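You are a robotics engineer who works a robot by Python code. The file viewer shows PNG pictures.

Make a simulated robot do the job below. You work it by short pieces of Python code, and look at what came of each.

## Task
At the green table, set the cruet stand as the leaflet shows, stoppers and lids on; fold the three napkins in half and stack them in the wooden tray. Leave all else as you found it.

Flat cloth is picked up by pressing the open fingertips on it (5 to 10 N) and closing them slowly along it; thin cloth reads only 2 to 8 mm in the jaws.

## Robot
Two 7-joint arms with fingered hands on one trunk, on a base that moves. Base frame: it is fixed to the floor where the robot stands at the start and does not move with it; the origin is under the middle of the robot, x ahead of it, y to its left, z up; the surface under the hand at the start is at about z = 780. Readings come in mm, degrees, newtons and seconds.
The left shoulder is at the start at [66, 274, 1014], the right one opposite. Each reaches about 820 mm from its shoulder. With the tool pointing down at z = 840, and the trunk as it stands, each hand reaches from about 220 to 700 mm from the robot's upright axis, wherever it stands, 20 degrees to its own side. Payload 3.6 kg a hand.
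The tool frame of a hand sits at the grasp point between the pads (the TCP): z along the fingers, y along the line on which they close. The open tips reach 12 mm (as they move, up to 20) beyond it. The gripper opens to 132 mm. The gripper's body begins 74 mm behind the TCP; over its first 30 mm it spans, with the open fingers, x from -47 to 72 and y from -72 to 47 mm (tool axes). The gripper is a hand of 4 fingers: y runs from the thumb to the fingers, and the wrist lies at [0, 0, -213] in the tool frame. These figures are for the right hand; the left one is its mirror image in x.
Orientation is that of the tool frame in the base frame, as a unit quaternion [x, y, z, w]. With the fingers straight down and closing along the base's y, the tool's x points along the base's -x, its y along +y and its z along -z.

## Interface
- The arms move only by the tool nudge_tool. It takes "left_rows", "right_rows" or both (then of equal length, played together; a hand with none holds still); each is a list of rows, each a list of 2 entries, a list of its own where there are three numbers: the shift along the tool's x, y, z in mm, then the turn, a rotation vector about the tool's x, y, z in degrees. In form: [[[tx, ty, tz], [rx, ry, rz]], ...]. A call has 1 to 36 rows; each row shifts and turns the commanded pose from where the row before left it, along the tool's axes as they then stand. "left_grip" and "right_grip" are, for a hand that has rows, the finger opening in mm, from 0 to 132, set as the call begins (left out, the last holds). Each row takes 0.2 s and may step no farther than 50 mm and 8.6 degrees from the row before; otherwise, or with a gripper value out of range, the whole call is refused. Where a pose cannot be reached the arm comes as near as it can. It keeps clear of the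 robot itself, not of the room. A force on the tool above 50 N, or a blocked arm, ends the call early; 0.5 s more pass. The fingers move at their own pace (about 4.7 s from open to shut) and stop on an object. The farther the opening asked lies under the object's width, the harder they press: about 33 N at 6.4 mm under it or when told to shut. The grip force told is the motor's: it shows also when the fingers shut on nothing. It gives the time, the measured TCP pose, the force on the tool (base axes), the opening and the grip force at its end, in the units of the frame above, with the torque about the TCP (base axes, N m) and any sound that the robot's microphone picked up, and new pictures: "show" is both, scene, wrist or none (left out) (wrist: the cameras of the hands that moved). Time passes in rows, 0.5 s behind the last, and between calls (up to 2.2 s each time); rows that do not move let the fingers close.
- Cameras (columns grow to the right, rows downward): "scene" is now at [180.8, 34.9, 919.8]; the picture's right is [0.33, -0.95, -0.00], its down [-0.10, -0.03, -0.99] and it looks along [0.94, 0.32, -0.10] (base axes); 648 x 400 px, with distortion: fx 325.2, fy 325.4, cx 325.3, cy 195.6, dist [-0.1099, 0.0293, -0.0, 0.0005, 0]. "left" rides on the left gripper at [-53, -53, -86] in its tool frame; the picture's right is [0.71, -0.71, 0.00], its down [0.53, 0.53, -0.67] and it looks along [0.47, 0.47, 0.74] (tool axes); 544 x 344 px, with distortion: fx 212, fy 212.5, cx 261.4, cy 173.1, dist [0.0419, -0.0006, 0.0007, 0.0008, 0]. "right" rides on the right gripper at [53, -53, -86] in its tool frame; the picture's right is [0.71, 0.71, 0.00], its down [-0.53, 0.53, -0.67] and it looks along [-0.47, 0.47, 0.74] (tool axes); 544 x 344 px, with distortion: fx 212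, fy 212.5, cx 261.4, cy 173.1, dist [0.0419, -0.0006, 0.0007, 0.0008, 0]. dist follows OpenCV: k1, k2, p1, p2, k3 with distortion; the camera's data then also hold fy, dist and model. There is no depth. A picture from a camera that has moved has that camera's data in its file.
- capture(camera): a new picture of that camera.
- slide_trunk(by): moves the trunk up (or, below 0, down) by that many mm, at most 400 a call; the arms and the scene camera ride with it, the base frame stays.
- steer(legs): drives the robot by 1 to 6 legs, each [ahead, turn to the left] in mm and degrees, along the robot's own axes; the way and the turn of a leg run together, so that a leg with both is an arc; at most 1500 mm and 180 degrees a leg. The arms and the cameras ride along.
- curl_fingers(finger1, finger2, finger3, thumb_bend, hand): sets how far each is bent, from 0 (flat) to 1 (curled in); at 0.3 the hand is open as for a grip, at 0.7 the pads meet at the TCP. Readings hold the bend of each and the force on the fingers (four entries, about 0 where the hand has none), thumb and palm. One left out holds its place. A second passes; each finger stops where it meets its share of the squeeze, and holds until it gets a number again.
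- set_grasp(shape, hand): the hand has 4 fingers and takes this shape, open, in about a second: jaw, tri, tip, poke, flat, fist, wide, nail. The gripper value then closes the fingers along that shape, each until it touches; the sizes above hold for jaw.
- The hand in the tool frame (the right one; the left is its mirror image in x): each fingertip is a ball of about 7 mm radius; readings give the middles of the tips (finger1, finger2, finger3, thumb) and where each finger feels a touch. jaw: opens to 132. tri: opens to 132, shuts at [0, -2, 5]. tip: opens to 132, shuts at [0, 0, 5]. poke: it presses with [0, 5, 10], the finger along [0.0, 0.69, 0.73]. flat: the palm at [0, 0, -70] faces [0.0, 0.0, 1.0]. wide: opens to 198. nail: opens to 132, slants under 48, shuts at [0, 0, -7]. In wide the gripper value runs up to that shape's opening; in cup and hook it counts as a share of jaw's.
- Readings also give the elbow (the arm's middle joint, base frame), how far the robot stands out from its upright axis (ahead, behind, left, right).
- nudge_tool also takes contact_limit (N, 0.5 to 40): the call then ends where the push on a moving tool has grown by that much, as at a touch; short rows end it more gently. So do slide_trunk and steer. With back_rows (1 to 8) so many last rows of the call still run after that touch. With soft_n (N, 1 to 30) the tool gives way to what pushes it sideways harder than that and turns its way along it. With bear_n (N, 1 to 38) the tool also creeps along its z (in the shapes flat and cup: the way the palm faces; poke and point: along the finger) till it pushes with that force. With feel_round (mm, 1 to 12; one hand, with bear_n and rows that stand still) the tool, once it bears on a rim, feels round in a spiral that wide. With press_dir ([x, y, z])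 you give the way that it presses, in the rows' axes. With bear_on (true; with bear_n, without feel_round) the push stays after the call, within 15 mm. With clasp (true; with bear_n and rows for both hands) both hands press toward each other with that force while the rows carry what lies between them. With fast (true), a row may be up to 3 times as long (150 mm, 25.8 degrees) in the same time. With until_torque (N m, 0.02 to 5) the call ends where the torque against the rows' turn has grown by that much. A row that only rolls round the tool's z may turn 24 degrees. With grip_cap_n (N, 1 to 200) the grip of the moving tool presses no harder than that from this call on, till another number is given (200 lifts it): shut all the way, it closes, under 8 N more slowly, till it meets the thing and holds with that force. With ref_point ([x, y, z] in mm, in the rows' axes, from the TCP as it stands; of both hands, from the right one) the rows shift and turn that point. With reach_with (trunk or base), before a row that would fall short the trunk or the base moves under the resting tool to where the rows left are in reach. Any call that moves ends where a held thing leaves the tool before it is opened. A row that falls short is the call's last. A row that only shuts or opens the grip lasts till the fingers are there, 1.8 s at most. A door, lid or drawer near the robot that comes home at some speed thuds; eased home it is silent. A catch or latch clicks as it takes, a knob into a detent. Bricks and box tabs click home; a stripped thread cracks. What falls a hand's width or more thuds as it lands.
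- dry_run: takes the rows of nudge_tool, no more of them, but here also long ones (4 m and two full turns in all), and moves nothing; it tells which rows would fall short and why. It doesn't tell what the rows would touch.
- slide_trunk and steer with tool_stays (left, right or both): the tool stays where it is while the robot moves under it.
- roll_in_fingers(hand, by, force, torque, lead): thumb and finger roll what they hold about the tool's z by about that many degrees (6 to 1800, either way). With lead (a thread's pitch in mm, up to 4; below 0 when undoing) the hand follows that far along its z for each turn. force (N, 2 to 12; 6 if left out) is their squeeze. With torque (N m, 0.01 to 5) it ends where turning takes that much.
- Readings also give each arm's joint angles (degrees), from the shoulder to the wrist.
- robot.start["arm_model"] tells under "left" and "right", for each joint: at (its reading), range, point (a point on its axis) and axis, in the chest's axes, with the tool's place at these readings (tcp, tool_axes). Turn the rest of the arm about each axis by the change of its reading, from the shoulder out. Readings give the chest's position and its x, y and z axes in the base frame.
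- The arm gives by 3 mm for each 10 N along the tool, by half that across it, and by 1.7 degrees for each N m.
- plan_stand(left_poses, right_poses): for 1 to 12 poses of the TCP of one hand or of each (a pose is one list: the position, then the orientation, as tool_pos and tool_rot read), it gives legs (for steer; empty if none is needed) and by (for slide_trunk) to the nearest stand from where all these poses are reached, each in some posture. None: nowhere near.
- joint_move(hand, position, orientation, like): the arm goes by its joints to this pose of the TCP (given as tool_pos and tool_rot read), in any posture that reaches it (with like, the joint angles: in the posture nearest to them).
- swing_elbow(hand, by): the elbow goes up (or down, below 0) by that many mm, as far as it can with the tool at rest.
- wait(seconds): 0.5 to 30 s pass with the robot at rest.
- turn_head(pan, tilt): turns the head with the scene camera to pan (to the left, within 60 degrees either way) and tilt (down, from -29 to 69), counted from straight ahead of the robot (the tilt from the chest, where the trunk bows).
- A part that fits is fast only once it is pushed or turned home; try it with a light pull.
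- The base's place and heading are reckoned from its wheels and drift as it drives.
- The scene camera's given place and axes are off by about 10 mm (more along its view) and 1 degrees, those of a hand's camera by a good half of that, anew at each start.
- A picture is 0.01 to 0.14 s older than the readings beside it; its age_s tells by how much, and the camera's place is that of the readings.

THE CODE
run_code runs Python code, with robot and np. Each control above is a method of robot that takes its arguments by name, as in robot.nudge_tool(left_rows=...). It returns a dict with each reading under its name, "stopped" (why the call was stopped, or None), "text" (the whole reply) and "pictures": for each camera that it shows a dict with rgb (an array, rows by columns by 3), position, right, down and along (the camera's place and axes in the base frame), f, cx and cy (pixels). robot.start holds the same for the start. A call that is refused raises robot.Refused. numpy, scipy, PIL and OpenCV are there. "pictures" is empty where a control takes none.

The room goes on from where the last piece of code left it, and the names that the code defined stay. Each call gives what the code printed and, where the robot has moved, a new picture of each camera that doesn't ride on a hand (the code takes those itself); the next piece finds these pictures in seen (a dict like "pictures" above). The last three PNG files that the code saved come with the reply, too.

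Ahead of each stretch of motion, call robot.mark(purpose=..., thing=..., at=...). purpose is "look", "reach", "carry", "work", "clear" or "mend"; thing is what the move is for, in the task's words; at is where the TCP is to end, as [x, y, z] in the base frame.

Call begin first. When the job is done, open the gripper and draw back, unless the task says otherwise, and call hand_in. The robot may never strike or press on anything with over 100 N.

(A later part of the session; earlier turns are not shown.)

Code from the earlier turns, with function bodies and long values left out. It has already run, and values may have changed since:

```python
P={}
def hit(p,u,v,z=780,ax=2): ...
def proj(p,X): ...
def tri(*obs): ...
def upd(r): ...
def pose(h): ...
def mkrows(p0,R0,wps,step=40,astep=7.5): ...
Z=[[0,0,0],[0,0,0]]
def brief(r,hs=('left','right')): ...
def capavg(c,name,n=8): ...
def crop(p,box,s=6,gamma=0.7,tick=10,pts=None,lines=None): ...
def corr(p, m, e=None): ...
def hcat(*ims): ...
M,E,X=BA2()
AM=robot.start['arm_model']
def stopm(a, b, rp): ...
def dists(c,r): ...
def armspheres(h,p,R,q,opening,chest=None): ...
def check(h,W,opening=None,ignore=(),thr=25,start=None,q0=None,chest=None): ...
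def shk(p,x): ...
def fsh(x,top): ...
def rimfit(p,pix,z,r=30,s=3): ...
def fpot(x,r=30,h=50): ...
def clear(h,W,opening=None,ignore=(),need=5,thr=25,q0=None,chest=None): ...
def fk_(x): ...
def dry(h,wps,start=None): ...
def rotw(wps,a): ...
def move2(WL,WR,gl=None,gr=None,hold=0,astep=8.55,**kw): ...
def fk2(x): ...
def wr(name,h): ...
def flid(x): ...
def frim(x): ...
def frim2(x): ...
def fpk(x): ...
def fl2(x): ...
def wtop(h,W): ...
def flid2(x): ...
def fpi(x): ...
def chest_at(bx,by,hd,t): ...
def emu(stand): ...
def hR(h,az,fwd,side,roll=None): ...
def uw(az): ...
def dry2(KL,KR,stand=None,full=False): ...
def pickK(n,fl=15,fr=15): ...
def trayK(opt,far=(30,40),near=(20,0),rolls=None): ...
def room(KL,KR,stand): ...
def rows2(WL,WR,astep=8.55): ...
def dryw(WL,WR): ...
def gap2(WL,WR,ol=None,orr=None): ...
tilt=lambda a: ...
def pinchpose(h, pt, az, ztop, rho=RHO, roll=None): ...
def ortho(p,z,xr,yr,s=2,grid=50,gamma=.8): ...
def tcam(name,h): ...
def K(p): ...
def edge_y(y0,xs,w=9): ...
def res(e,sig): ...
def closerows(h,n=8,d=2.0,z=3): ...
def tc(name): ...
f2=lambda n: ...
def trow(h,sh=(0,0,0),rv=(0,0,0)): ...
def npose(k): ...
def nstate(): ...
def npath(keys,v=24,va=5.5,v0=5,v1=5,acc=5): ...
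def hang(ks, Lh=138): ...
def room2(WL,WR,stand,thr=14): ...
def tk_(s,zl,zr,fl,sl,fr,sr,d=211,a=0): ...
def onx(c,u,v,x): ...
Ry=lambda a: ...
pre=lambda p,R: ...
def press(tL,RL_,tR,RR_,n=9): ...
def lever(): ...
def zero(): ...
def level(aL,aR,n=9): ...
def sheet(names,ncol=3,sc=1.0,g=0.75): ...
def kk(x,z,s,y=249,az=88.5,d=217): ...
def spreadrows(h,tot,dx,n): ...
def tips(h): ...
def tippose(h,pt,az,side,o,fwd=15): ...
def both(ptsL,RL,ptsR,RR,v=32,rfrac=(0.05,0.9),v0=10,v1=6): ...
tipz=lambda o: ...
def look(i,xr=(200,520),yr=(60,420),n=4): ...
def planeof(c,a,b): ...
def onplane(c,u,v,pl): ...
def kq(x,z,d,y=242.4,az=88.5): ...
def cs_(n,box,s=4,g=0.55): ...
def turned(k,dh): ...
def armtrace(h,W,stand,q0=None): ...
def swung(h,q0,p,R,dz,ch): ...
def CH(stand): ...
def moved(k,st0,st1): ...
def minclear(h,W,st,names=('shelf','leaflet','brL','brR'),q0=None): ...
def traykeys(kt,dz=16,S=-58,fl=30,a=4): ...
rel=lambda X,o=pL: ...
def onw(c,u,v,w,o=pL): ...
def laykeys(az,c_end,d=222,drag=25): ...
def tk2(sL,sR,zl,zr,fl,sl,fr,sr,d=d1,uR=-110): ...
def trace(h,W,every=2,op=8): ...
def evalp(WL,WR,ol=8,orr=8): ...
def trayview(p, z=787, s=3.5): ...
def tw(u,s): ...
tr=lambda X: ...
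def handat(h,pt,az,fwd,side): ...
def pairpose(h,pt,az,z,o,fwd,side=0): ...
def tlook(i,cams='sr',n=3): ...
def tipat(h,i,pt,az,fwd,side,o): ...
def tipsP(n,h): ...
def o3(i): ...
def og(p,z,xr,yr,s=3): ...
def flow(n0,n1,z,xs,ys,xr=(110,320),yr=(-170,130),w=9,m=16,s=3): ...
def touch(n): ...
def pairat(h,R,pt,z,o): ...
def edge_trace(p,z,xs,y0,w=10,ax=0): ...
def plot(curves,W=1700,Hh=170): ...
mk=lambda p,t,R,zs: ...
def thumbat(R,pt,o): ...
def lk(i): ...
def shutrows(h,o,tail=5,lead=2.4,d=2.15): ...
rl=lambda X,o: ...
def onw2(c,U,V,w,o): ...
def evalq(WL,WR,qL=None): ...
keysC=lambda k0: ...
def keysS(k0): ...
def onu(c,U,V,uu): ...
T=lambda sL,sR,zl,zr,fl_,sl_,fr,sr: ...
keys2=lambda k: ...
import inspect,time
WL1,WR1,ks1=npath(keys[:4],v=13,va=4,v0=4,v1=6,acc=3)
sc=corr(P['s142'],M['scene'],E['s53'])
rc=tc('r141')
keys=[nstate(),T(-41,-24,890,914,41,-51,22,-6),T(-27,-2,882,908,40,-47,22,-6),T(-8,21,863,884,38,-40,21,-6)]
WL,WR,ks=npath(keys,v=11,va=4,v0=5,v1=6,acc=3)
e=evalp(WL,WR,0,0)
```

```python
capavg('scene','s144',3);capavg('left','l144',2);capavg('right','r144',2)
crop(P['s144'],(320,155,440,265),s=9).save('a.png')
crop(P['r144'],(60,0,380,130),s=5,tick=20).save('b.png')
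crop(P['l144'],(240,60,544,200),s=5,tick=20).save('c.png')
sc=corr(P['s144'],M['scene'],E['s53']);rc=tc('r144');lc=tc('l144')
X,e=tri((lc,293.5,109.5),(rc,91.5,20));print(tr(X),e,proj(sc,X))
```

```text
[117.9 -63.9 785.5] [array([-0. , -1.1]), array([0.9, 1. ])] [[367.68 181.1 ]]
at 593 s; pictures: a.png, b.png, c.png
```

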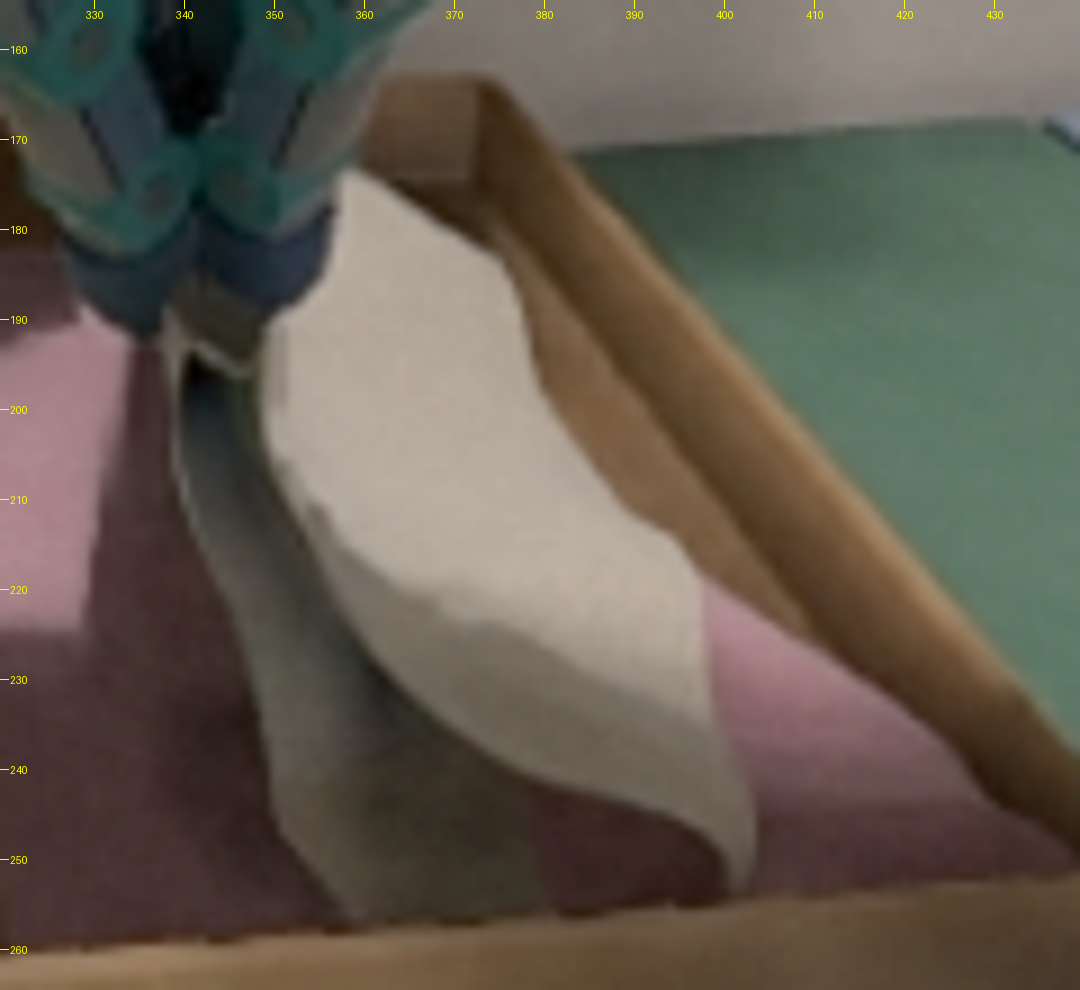

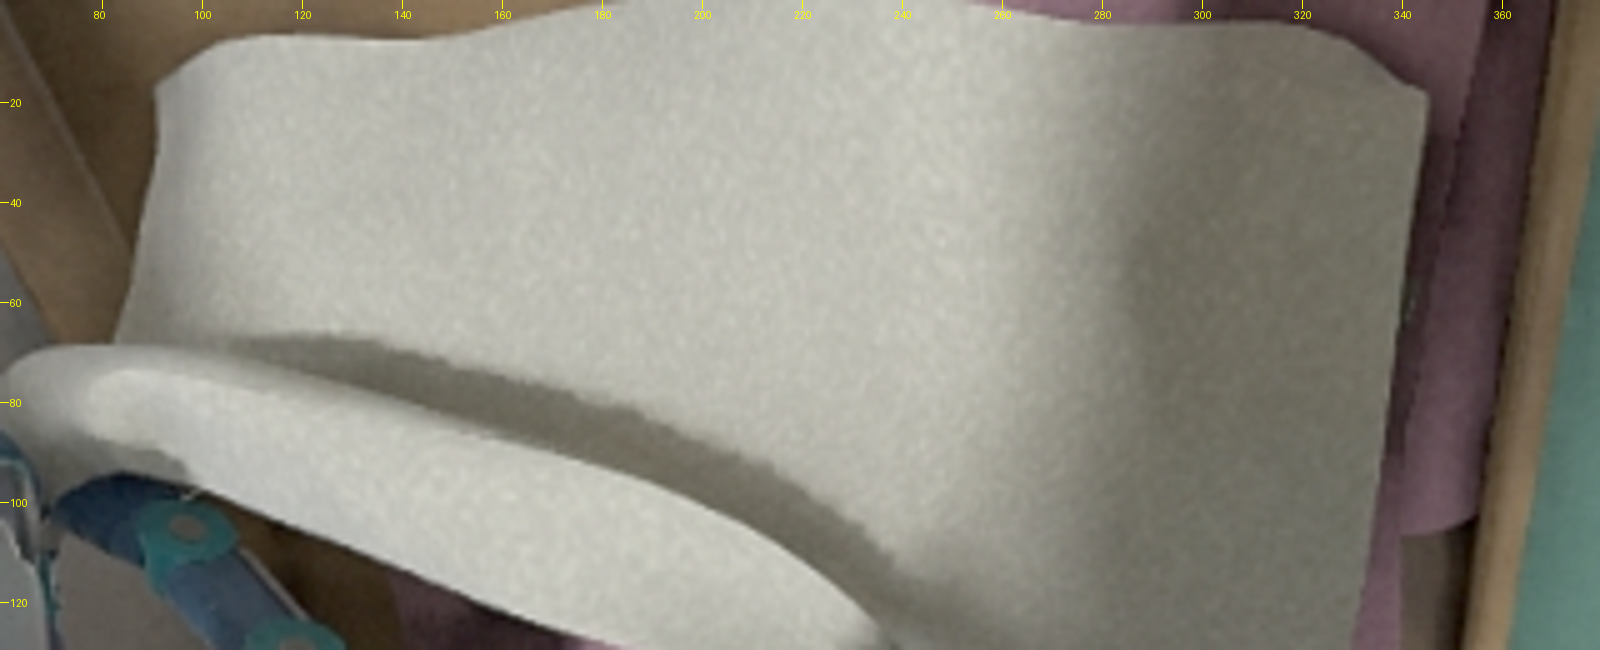

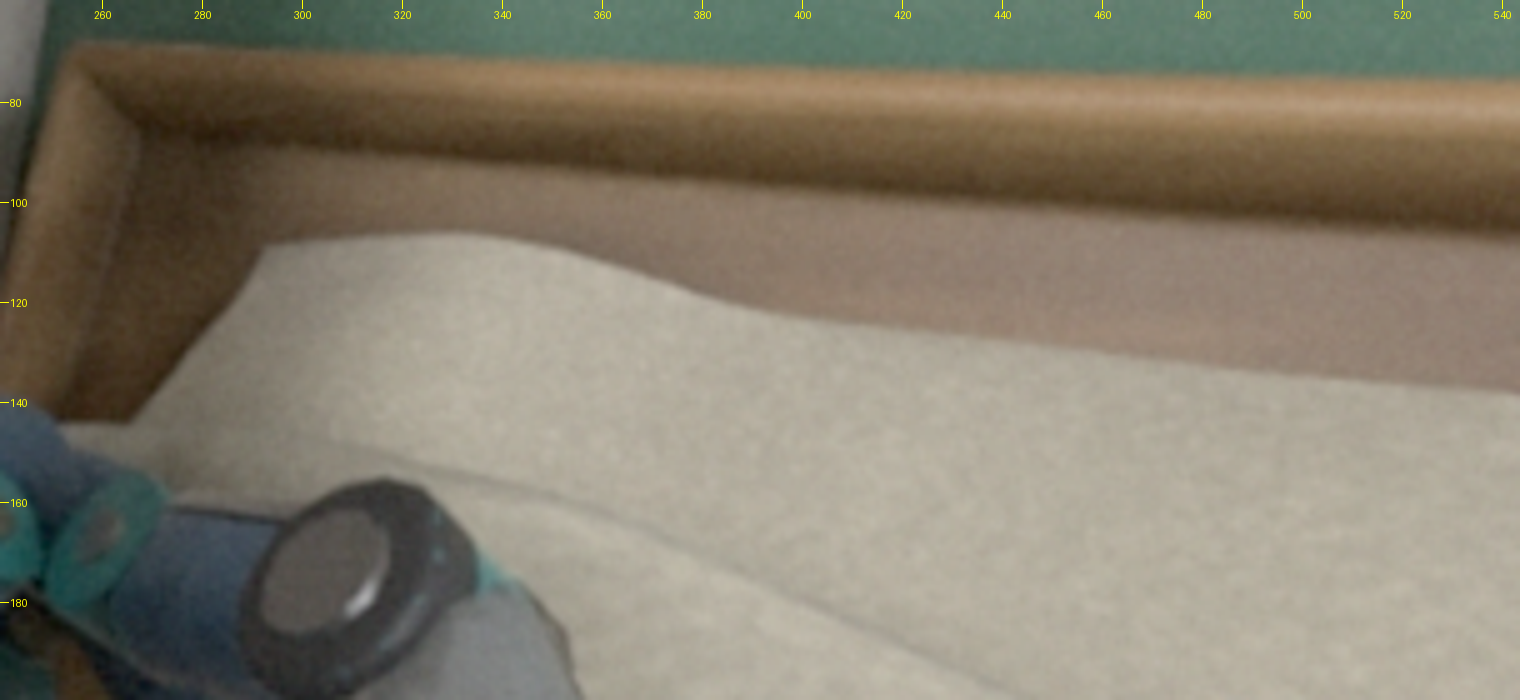

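```python
keys=[nstate(),T(14,38,838,856,35,-32,20,-6),T(30,51,819,830,31,-24,19,-5),T(36,57,812,816,30,-20,19,-5)]
WL,WR,ks=npath(keys,v=11,va=4,v0=5,v1=3,acc=3)
e=evalp(WL,WR,0,0);print(len(WL),e,evalp(WL[-1:],WR[-1:],22,22))
assert e[1][0]>25 and e[0]['l'][2]<2 and e[0]['r'][2]<2 and e[0]['l'][0]['tray'][0]>=3
robot.mark(purpose='carry',thing='white napkin',at=[float(x) for x in WL[-1][0]])
r=move2(WL,WR,hold=1)
print(nstate().round(1))
tlook(145,'srl',n=1)
```

```text
9 ({'l': ({'tray': (5, 'finger', 8)}, 'err', 0.0, 'j4', 34, 'j6', 21, 38), 'r': ({'tray': (8, 'finger', 8)}, 'err', 0.0, 'j4', 80, 'j6', 84, 90)}, (44, 'fore', 'wrist', 8)) ({'l': ({'table': (17, 'finger', 0), 'tray': (2, 'finger', 0)}, 'err', 0.0, 'j4', 34, 'j6', 39, 39), 'r': ({'tray': (1, 'finger', 0)}, 'err', 0.0, 'j4', 80, 'j6', 84, 84)}, (44, 'fore', 'wrist', 0))
t 595.6 stopped None
left [641.3, -139.8, 814.0] [0.42, 0.855, -0.091, 0.292] F [1.3, -1.1, -0.6] T [0.04, 0.16, -0.01] open 0.0 g 15.1 ff [0.0, 0.0, 0.0, 0.1, 0.0, 0.1] q [86.7, 11.8, -90.7, 35.5, -88.6, 38.8, -84.9] elb [358.9, 149.1, 1065.0]
right [455.2, -101.8, 822.3] [-0.281, 0.944, -0.119, 0.124] F [0.0, 0.5, -0.3] T [-0.1, -0.01, 0.0] open 0.0 g 19.9 ff [0.0, 0.0, 0.1, 0.2, 0.0, 0.0] q [84.4, 16.7, -78.9, 80.8, 62.8, -84.6, -53.4] elb [253.9, -320.9, 1066.0]
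["left joints allow a turn about the tool's z of: [80.0, -260.0]", "right joints allow a turn about the tool's z of: [260.0, -120.0]"]
[ 550.2 -122.   -12.5  199.5  811.8  816.4   29.9  -20.2   19.1   -5.2]
at 600 s; pictures: scene, h.png, s.png, o.png
```

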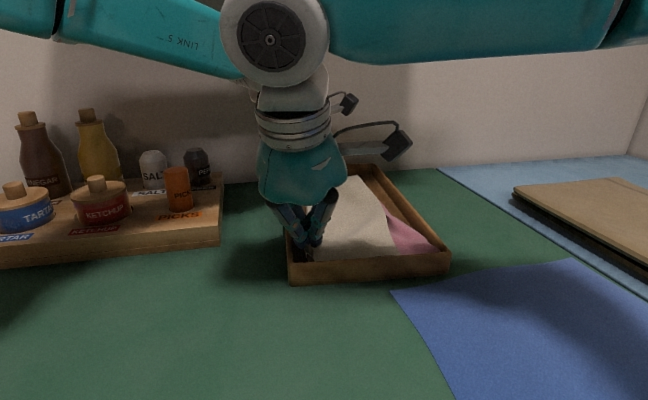

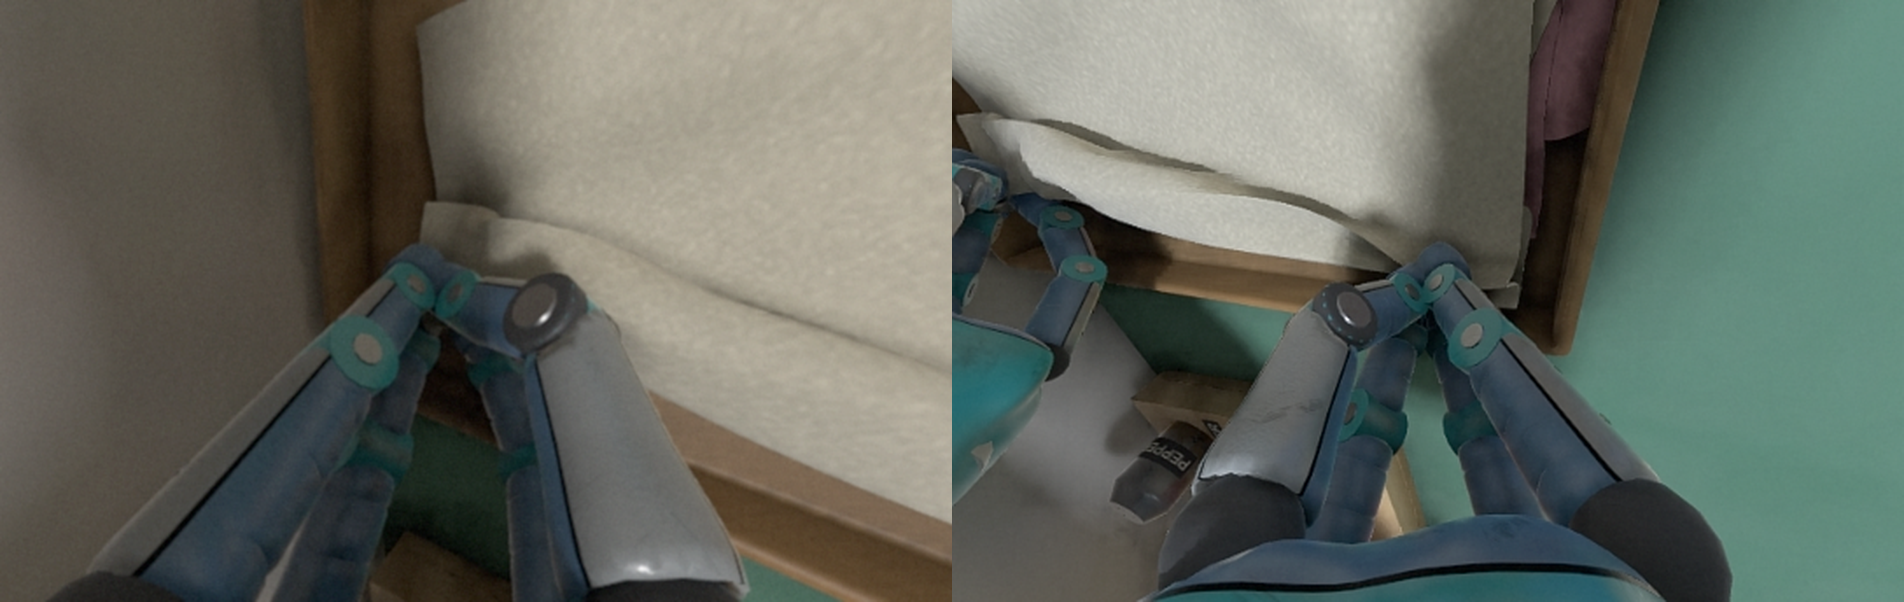

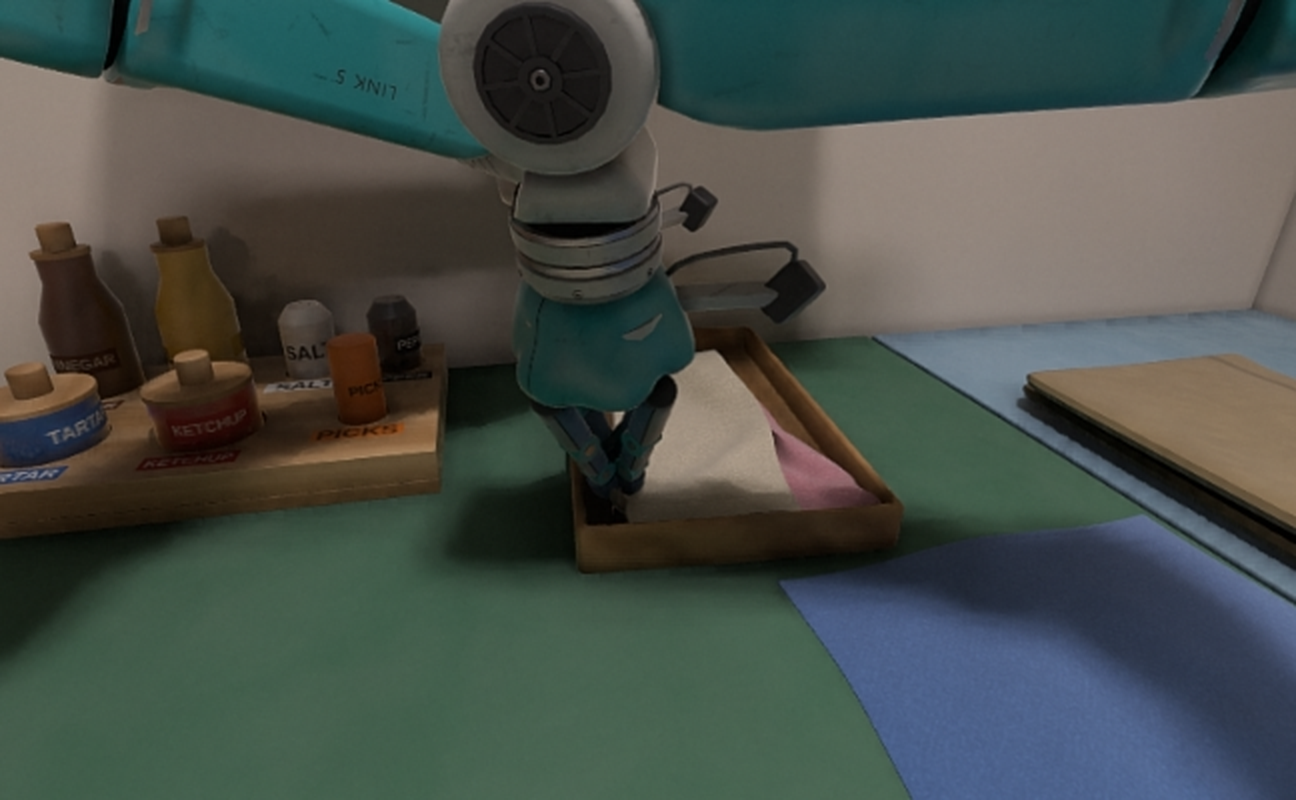

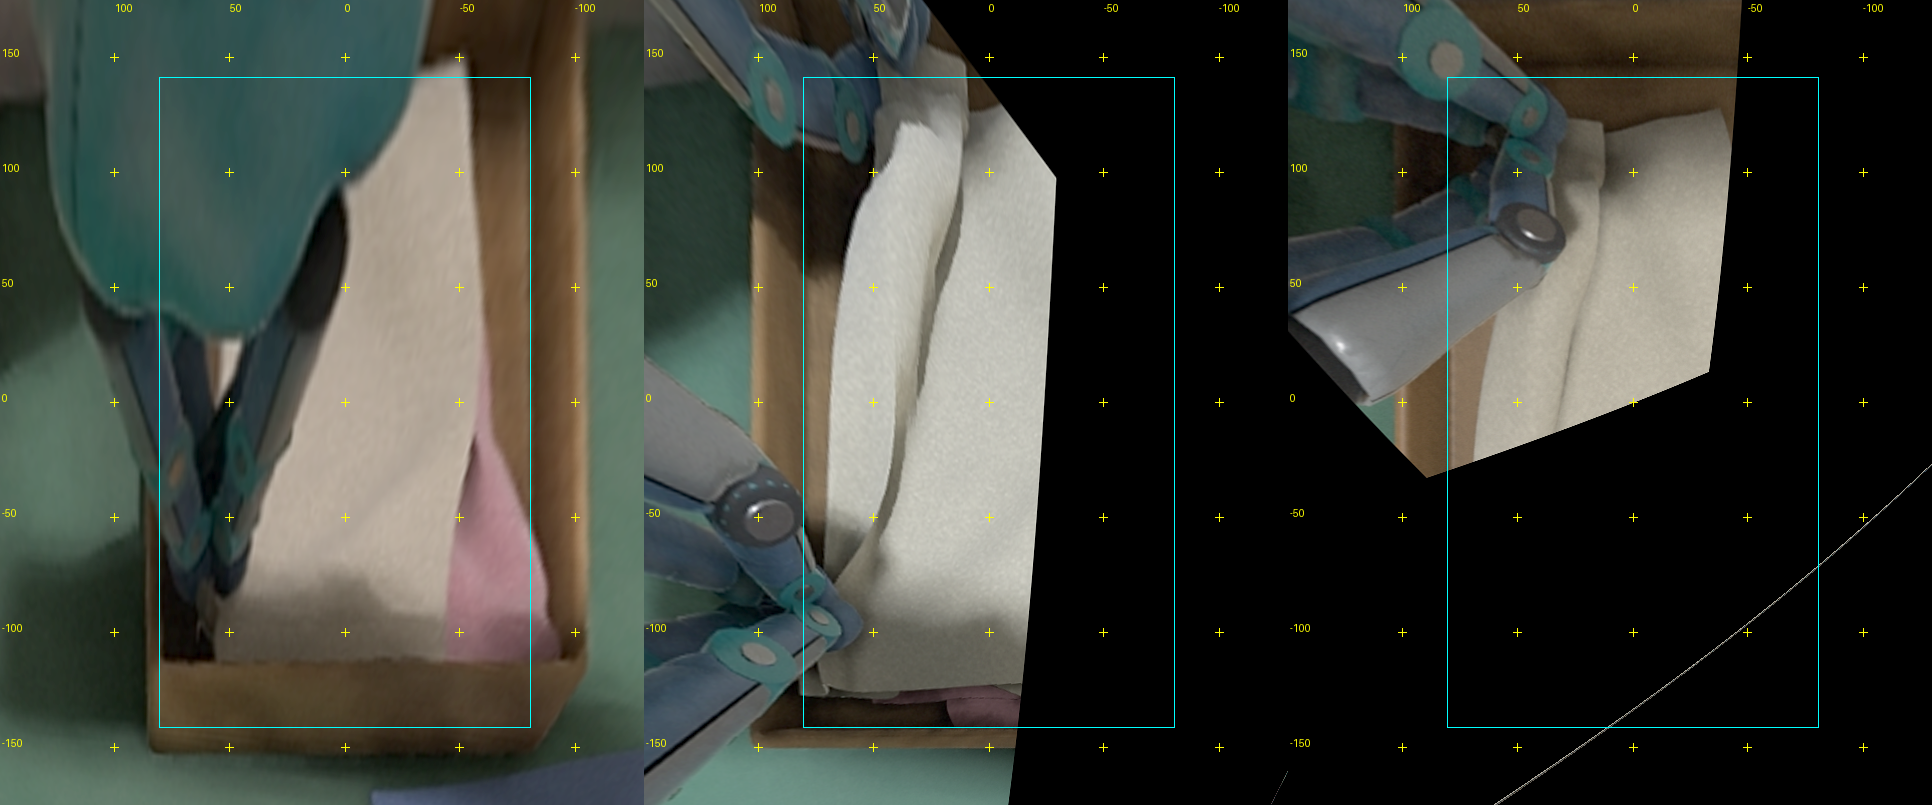

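```python
keys=[nstate(),T(38,56,832,836,30,-22,19,-5),T(36,50,866,876,32,-32,19,-5)]
WL,WR,ks=npath(keys,v=14,va=4,v0=5,v1=8,acc=4)
e=evalp(WL,WR,22,22);print(len(WL),e)
assert e[1][0]>25 and e[0]['l'][2]<2 and e[0]['r'][2]<2 and 'shelf' not in e[0]['l'][0]
robot.mark(purpose='clear',thing='white napkin',at=[float(x) for x in WL[-1][0]])
a={}
for h,Wx in(('left',WL),('right',WR)):
    p,R=pose(h);a[h+'_rows']=[Z]+mkrows(p,R,Wx,50,8.55)
n=max(len(v) for v in a.values())
for k in a:a[k]+=[Z]*(n-len(a[k]))
r=upd(robot.nudge_tool(**a,left_grip=21,right_grip=21));brief(r)
tlook(146,'srl',n=1)
```

```text
6 ({'l': ({'table': (21, 'finger', 0), 'tray': (5, 'finger', 0)}, 'err', 0.0, 'j4', 35, 'j6', 31, 38), 'r': ({'tray': (6, 'finger', 0)}, 'err', 0.0, 'j4', 80, 'j6', 84, 88)}, (46, 'fore', 'wrist', 0))
t 602.4 stopped None
left [641.3, -138.8, 868.0] [0.367, 0.852, -0.173, 0.33] F [1.1, -1.6, -1.8] T [0.0, 0.02, 0.01] open 21.0 g 0.1 ff [0.1, 0.1, 0.0, 0.0, 0.0, 0.0] q [88.7, 22.9, -89.6, 52.4, -91.6, 31.8, -71.1] elb [377.9, 200.1, 1094.0]
right [453.5, -107.7, 882.2] [-0.299, 0.939, -0.112, 0.126] F [0.2, 0.6, -0.4] T [-0.12, 0.01, -0.01] open 20.8 g 0.0 ff [0.0, 0.0, 0.0, 0.1, 0.1, 0.0] q [88.5, 20.8, -74.5, 85.3, 67.5, -88.8, -56.3] elb [255.0, -334.9, 1096.9]
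["left joints allow a turn about the tool's z of: [100.0, -240.0]", "right joints allow a turn about the tool's z of: [250.0, -120.0]"]
at 602 s; pictures: scene, h.png, s.png, o.png
```

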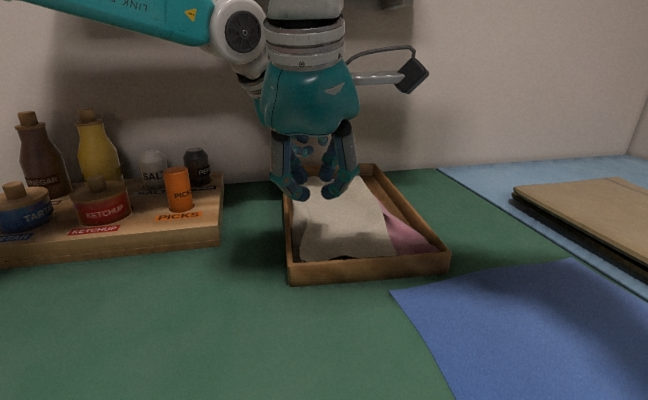

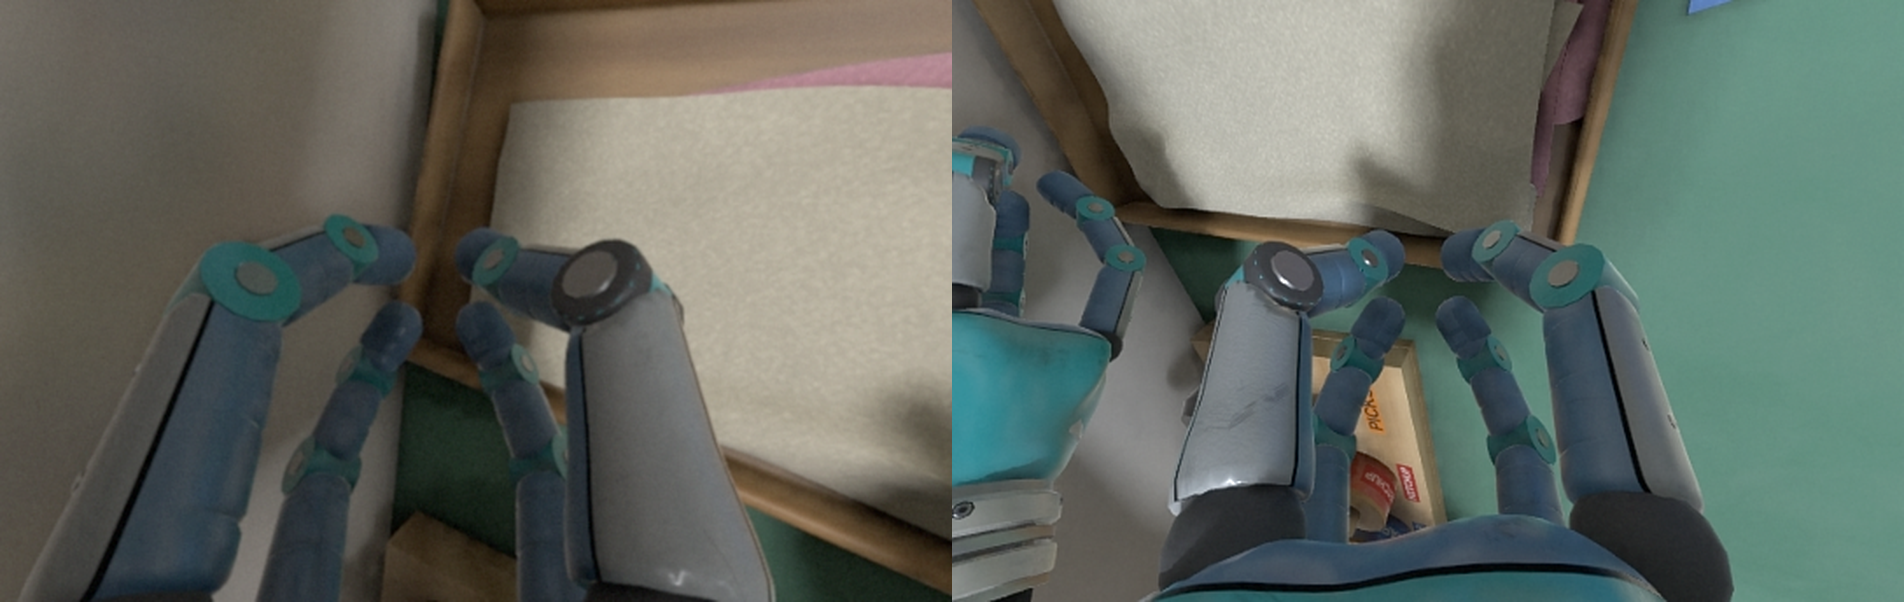

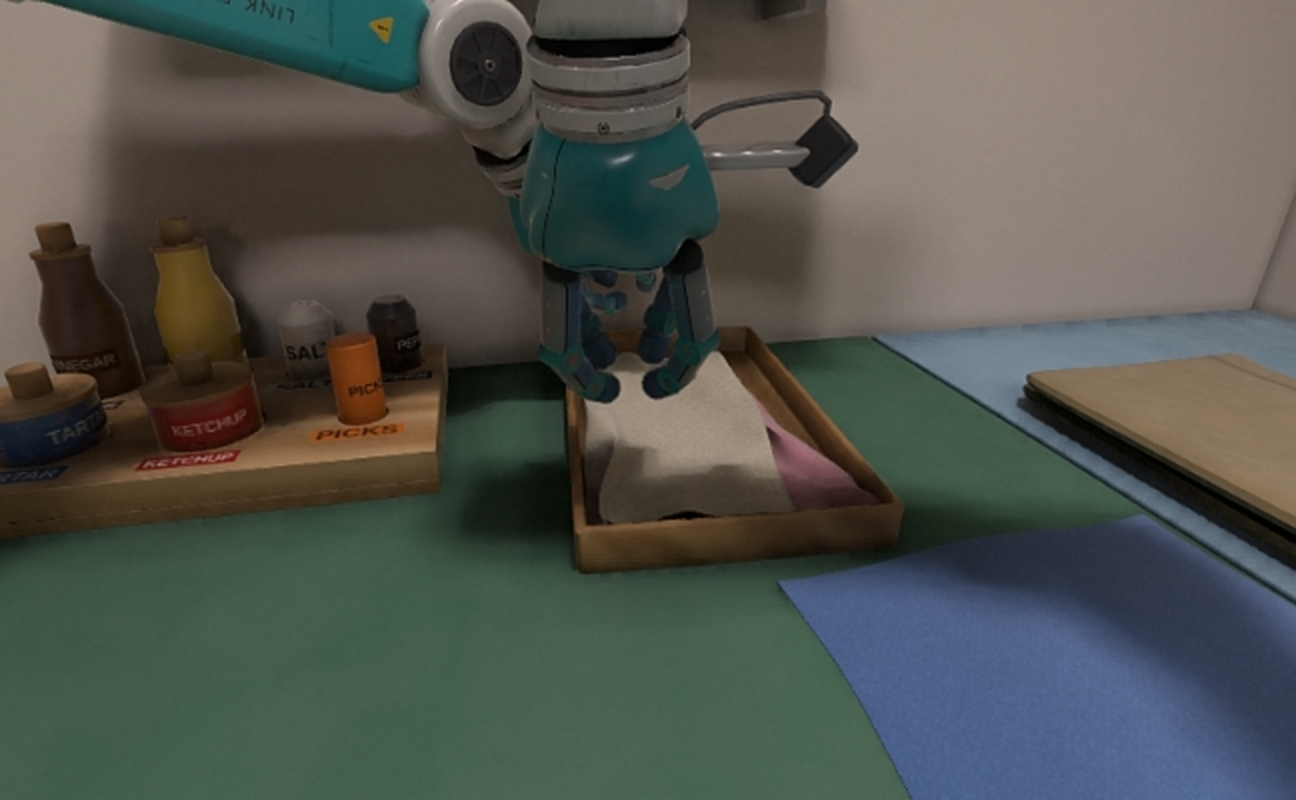

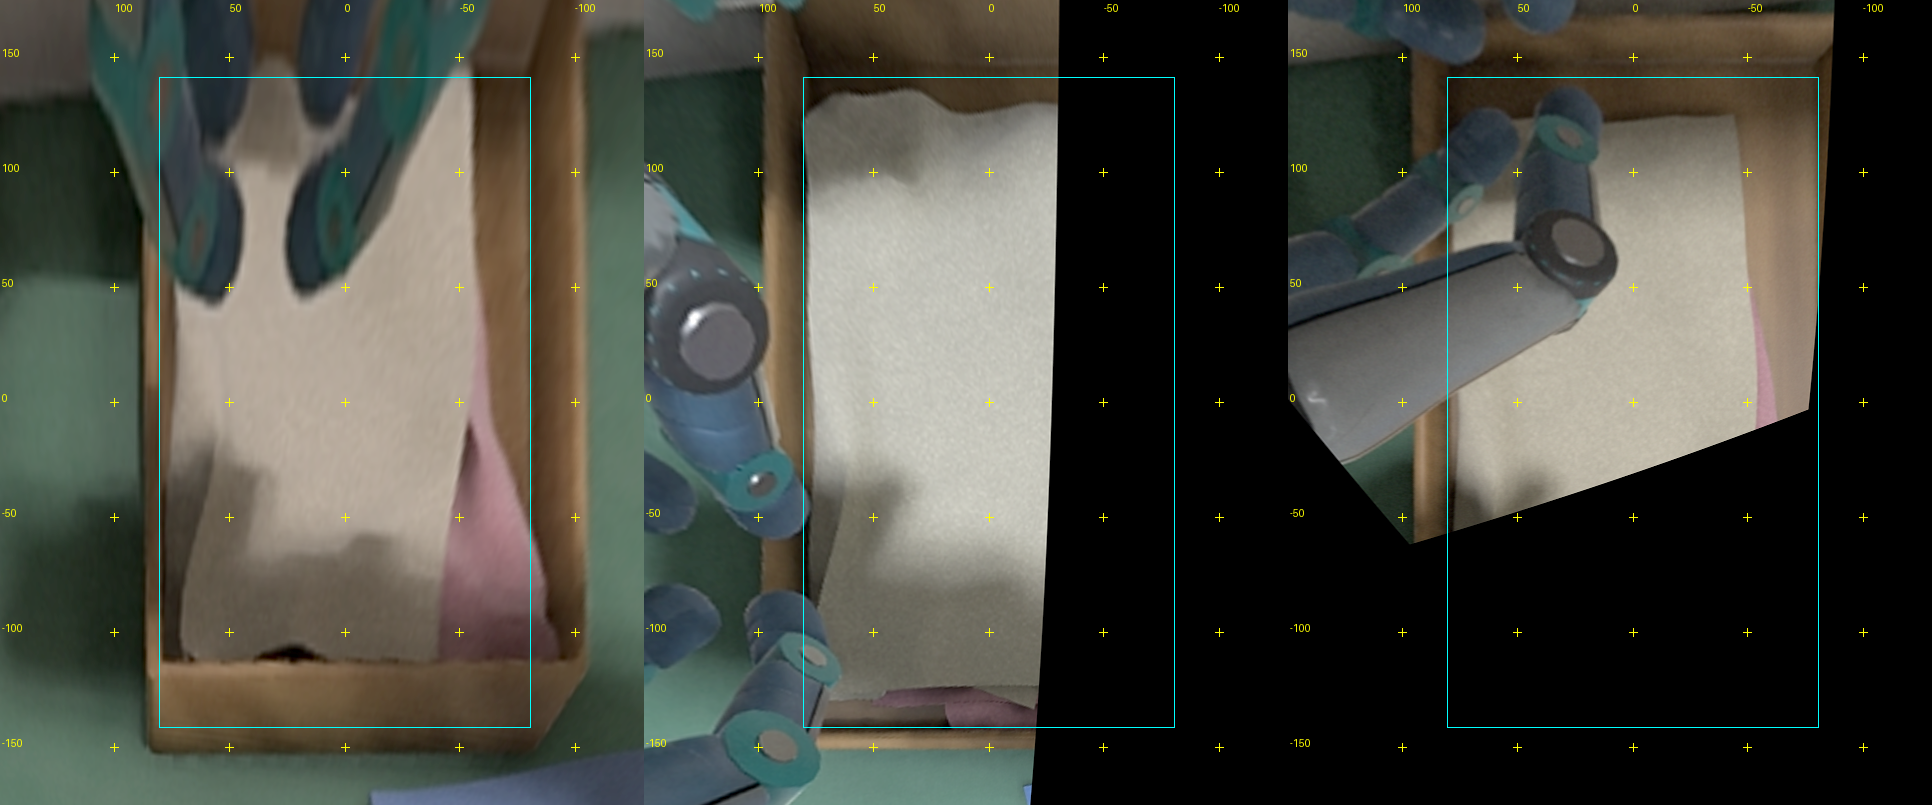

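```python
import linecache
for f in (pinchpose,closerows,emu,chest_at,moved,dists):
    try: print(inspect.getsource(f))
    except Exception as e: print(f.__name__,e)
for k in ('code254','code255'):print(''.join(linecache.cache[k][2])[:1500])
ims=[ortho(corr(P['s146'],M['scene'],E['s53']),781,(100,480),(-450,-120),2.2,grid=50)]
for n in ('r113','r130','r131'):
    ims.append(ortho(tc(n),783.5,(100,480),(-450,-120),1.6,grid=50))
hcat(*ims).save('o.png')
```

```text
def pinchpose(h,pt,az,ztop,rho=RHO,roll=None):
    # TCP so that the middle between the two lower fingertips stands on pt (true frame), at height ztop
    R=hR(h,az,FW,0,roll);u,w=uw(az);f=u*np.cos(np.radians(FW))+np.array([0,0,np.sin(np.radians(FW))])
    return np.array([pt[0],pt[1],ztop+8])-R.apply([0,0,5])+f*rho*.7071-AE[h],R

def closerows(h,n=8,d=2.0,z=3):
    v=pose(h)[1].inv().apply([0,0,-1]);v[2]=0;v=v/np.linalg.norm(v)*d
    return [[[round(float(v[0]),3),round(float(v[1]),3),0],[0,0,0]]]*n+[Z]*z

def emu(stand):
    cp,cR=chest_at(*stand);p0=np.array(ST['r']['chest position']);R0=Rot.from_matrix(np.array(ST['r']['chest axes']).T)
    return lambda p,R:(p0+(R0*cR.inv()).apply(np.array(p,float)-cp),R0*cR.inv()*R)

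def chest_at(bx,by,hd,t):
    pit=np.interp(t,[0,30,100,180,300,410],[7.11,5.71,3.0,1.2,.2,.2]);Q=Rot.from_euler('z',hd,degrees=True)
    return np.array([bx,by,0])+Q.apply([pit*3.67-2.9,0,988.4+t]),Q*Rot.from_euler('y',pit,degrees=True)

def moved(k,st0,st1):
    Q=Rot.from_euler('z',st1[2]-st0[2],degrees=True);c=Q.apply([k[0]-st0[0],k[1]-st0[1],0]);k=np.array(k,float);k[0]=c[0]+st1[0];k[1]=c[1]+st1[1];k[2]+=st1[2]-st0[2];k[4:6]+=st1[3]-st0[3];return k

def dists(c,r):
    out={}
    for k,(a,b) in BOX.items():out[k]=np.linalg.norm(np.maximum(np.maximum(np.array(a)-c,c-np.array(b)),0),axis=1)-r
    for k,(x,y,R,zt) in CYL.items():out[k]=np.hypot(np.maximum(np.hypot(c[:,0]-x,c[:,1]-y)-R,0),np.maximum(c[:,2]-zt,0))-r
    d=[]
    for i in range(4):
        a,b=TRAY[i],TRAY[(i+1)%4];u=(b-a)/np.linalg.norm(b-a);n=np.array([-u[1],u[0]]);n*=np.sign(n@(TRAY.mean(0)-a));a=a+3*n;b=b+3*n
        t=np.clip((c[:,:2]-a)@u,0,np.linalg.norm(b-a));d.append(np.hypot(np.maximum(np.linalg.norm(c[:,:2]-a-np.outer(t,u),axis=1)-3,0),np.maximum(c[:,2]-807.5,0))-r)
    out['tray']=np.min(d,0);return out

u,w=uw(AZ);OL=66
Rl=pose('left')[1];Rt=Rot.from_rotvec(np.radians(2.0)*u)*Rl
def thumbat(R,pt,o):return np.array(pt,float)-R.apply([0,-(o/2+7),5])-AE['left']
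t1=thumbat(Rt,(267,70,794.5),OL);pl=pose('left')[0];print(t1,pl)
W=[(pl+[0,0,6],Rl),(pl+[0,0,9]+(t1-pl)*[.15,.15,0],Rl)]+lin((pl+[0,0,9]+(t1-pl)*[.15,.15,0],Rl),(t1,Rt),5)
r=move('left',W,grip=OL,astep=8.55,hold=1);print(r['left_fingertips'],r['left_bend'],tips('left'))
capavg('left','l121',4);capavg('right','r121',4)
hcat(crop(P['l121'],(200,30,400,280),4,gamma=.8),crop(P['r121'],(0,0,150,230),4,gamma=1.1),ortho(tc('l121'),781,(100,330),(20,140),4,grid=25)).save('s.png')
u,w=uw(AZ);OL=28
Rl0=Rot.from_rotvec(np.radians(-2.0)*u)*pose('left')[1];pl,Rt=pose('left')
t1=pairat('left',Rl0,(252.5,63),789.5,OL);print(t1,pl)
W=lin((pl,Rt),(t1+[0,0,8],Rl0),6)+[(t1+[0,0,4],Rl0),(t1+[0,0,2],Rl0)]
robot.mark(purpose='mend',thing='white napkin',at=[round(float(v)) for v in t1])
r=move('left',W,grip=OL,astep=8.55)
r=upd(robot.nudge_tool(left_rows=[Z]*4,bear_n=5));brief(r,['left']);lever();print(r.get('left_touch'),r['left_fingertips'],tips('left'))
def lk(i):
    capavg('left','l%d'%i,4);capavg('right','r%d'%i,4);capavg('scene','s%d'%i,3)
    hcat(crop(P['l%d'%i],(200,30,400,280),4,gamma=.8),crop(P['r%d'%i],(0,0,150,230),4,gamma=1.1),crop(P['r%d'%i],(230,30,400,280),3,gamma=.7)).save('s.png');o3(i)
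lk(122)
at 602 s; pictures: none, as the robot has not moved
```

```python
import os
print(len(ims),[i.size for i in ims],os.getcwd())
hcat(*ims).save('d.png')
```

```text
4 [(726, 836), (528, 608), (528, 608), (528, 608)] /workdir/runs/start0
at 602 s; pictures: none, as the robot has not moved
```

View /workdir/runs/start0/d.png

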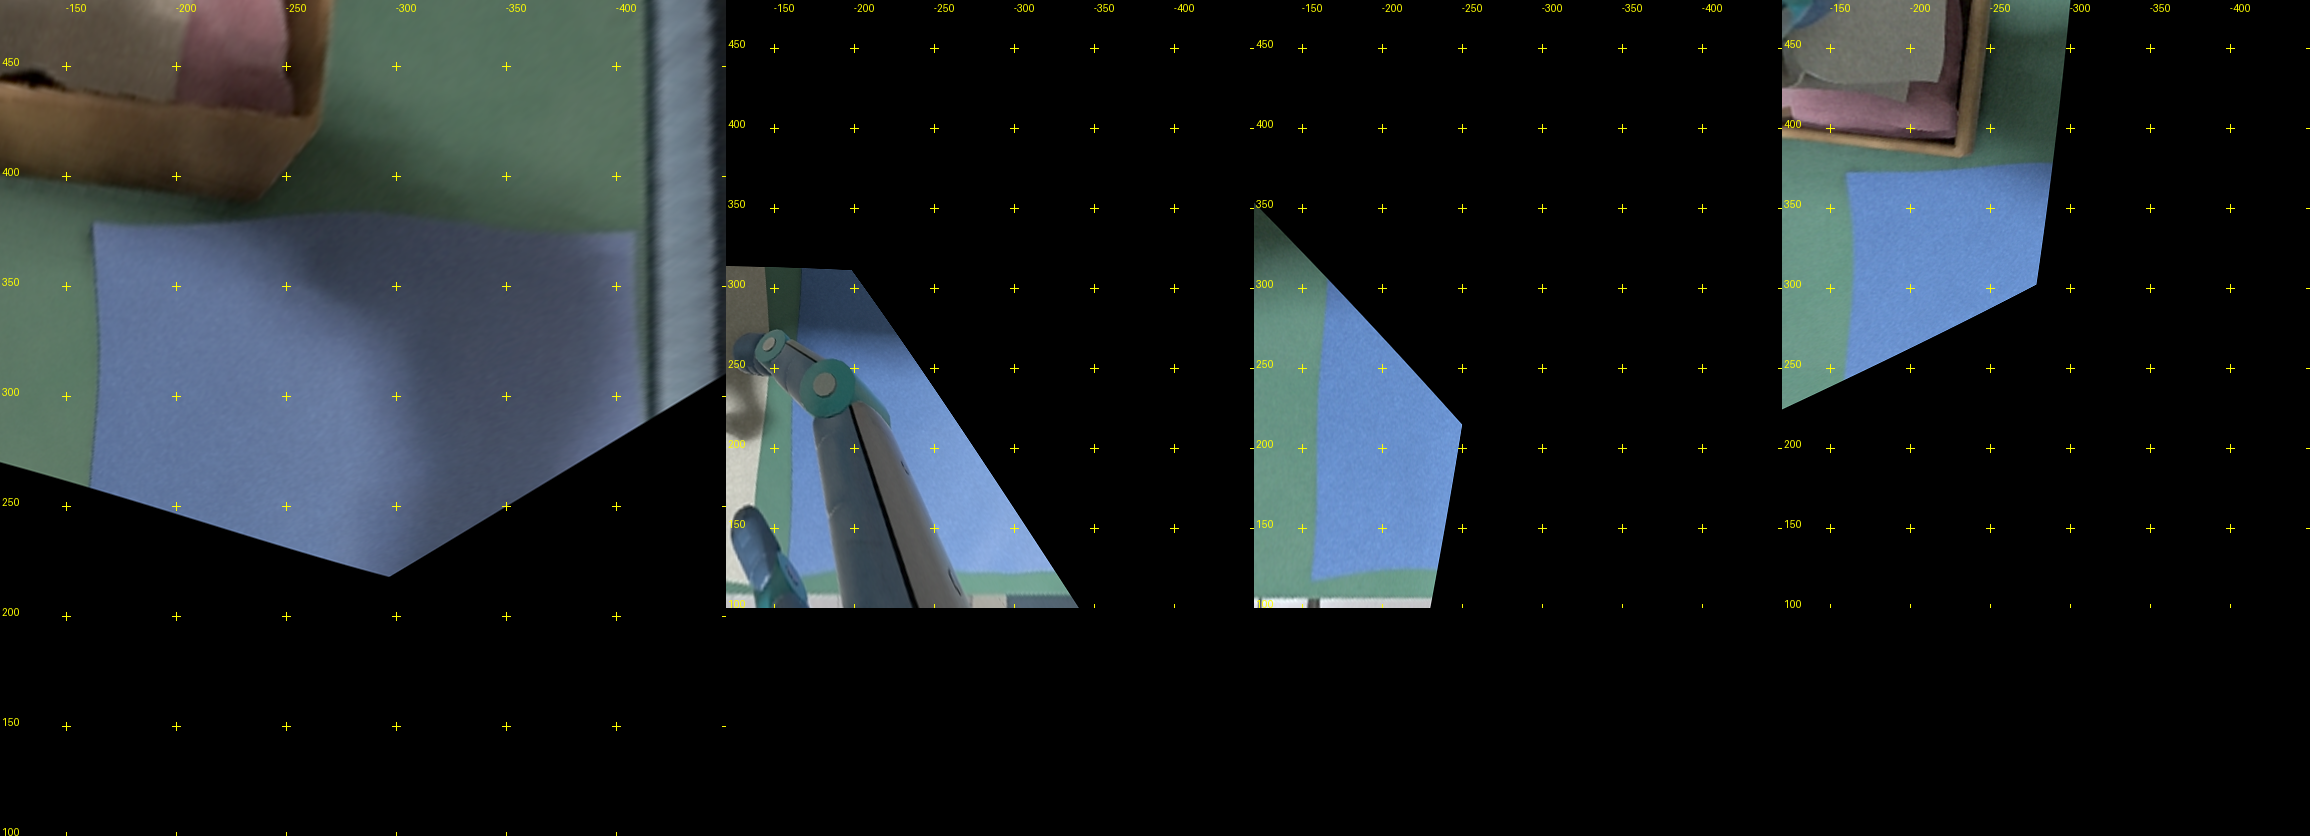

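```python
OP=79;AZ=89
def pickposes(az=AZ,xl=248.5,yl=-188,xr=248,yr=-386,sl=0,sr=0):
    RL=hR('left',az,15,sl,45);RR=hR('right',az,15,sr,-45)
    return (pairat('left',RL,(xl,yl),789.5,OP),RL),(pairat('right',RR,(xr,yr),790.6,OP),RR)
(tL,RL_),(tR,RR_)=pickposes();print(tL,tR)
KL=[(tL+[0,0,46],RL_),(tL,RL_),(tL+[0,-28,-7],RL_),(tL+[0,-28,130],RL_)];KR=[(tR+[0,0,46],RR_),(tR,RR_),(tR+[0,-28,-7],RR_),(tR+[0,-28,130],RR_)]
print('now',dry2(KL,KR,full=True))
for hd in(-25,-35,-45):print(hd,dry2(KL,KR,stand=(-37.2,4,hd,107)))
f=lambda K:[list(map(float,p))+list(map(float,R.as_quat())) for p,R in K]
print(robot.plan_stand(left_poses=f(KL),right_poses=f(KR))['text'])
print(AM['left']['range'],AM['right']['range'])
```

```text
[ 245.73 -156.54  799.34] [ 253.03 -358.04  803.24]
now left hand would fall short: row 1, 2, 3, 4 (row 1: the arm would meet the robot's body; short by 22.0 mm and 6.0 degrees; no clear posture reaches the last pose from here; it does with the tool turned by [-22.0, -20.0, -5.0] degrees about the base axes; with reach_with the robot looks for a place from which the rows are in reach) || right hand would fall short: row 1, 2, 3, 4 (row 1: joint 7 at its end (1 is at the shoulder); short by 26.0 mm and 8.0 degrees; another posture of the arm reaches the last pose; with reach_with the robot looks for a place from which the rows are in reach)
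-25 right hand would fall short: row 1, 2, 3, 4 (row 1: joint 7 at its end (1 is at the shoulder); short by 26.0 mm and 14.0 degrees
-35 right hand would fall short: row 1, 2, 3, 4 (row 1: joint 7 at its end (1 is at the shoulder); short by 24.0 mm and 20.0 degrees
-45 right hand would fall short: row 1, 2, 3, 4 (row 1: joint 7 at its end (1 is at the shoulder); short by 15.0 mm and 29.0 degrees
legs: [[0.0, -45.0], [106.1, 0.0], [0.0, 45.0]]
by: 0.0
[[-66.0, 170.0], [-23.0, 147.0], [-147.0, 147.0], [2.0, 144.0], [-164.0, 164.0], [-115.0, 115.0], [-172.0, 172.0]] [[-66.0, 170.0], [-23.0, 147.0], [-147.0, 147.0], [2.0, 144.0], [-164.0, 164.0], [-115.0, 115.0], [-172.0, 172.0]]
at 602 s; pictures: scene
```

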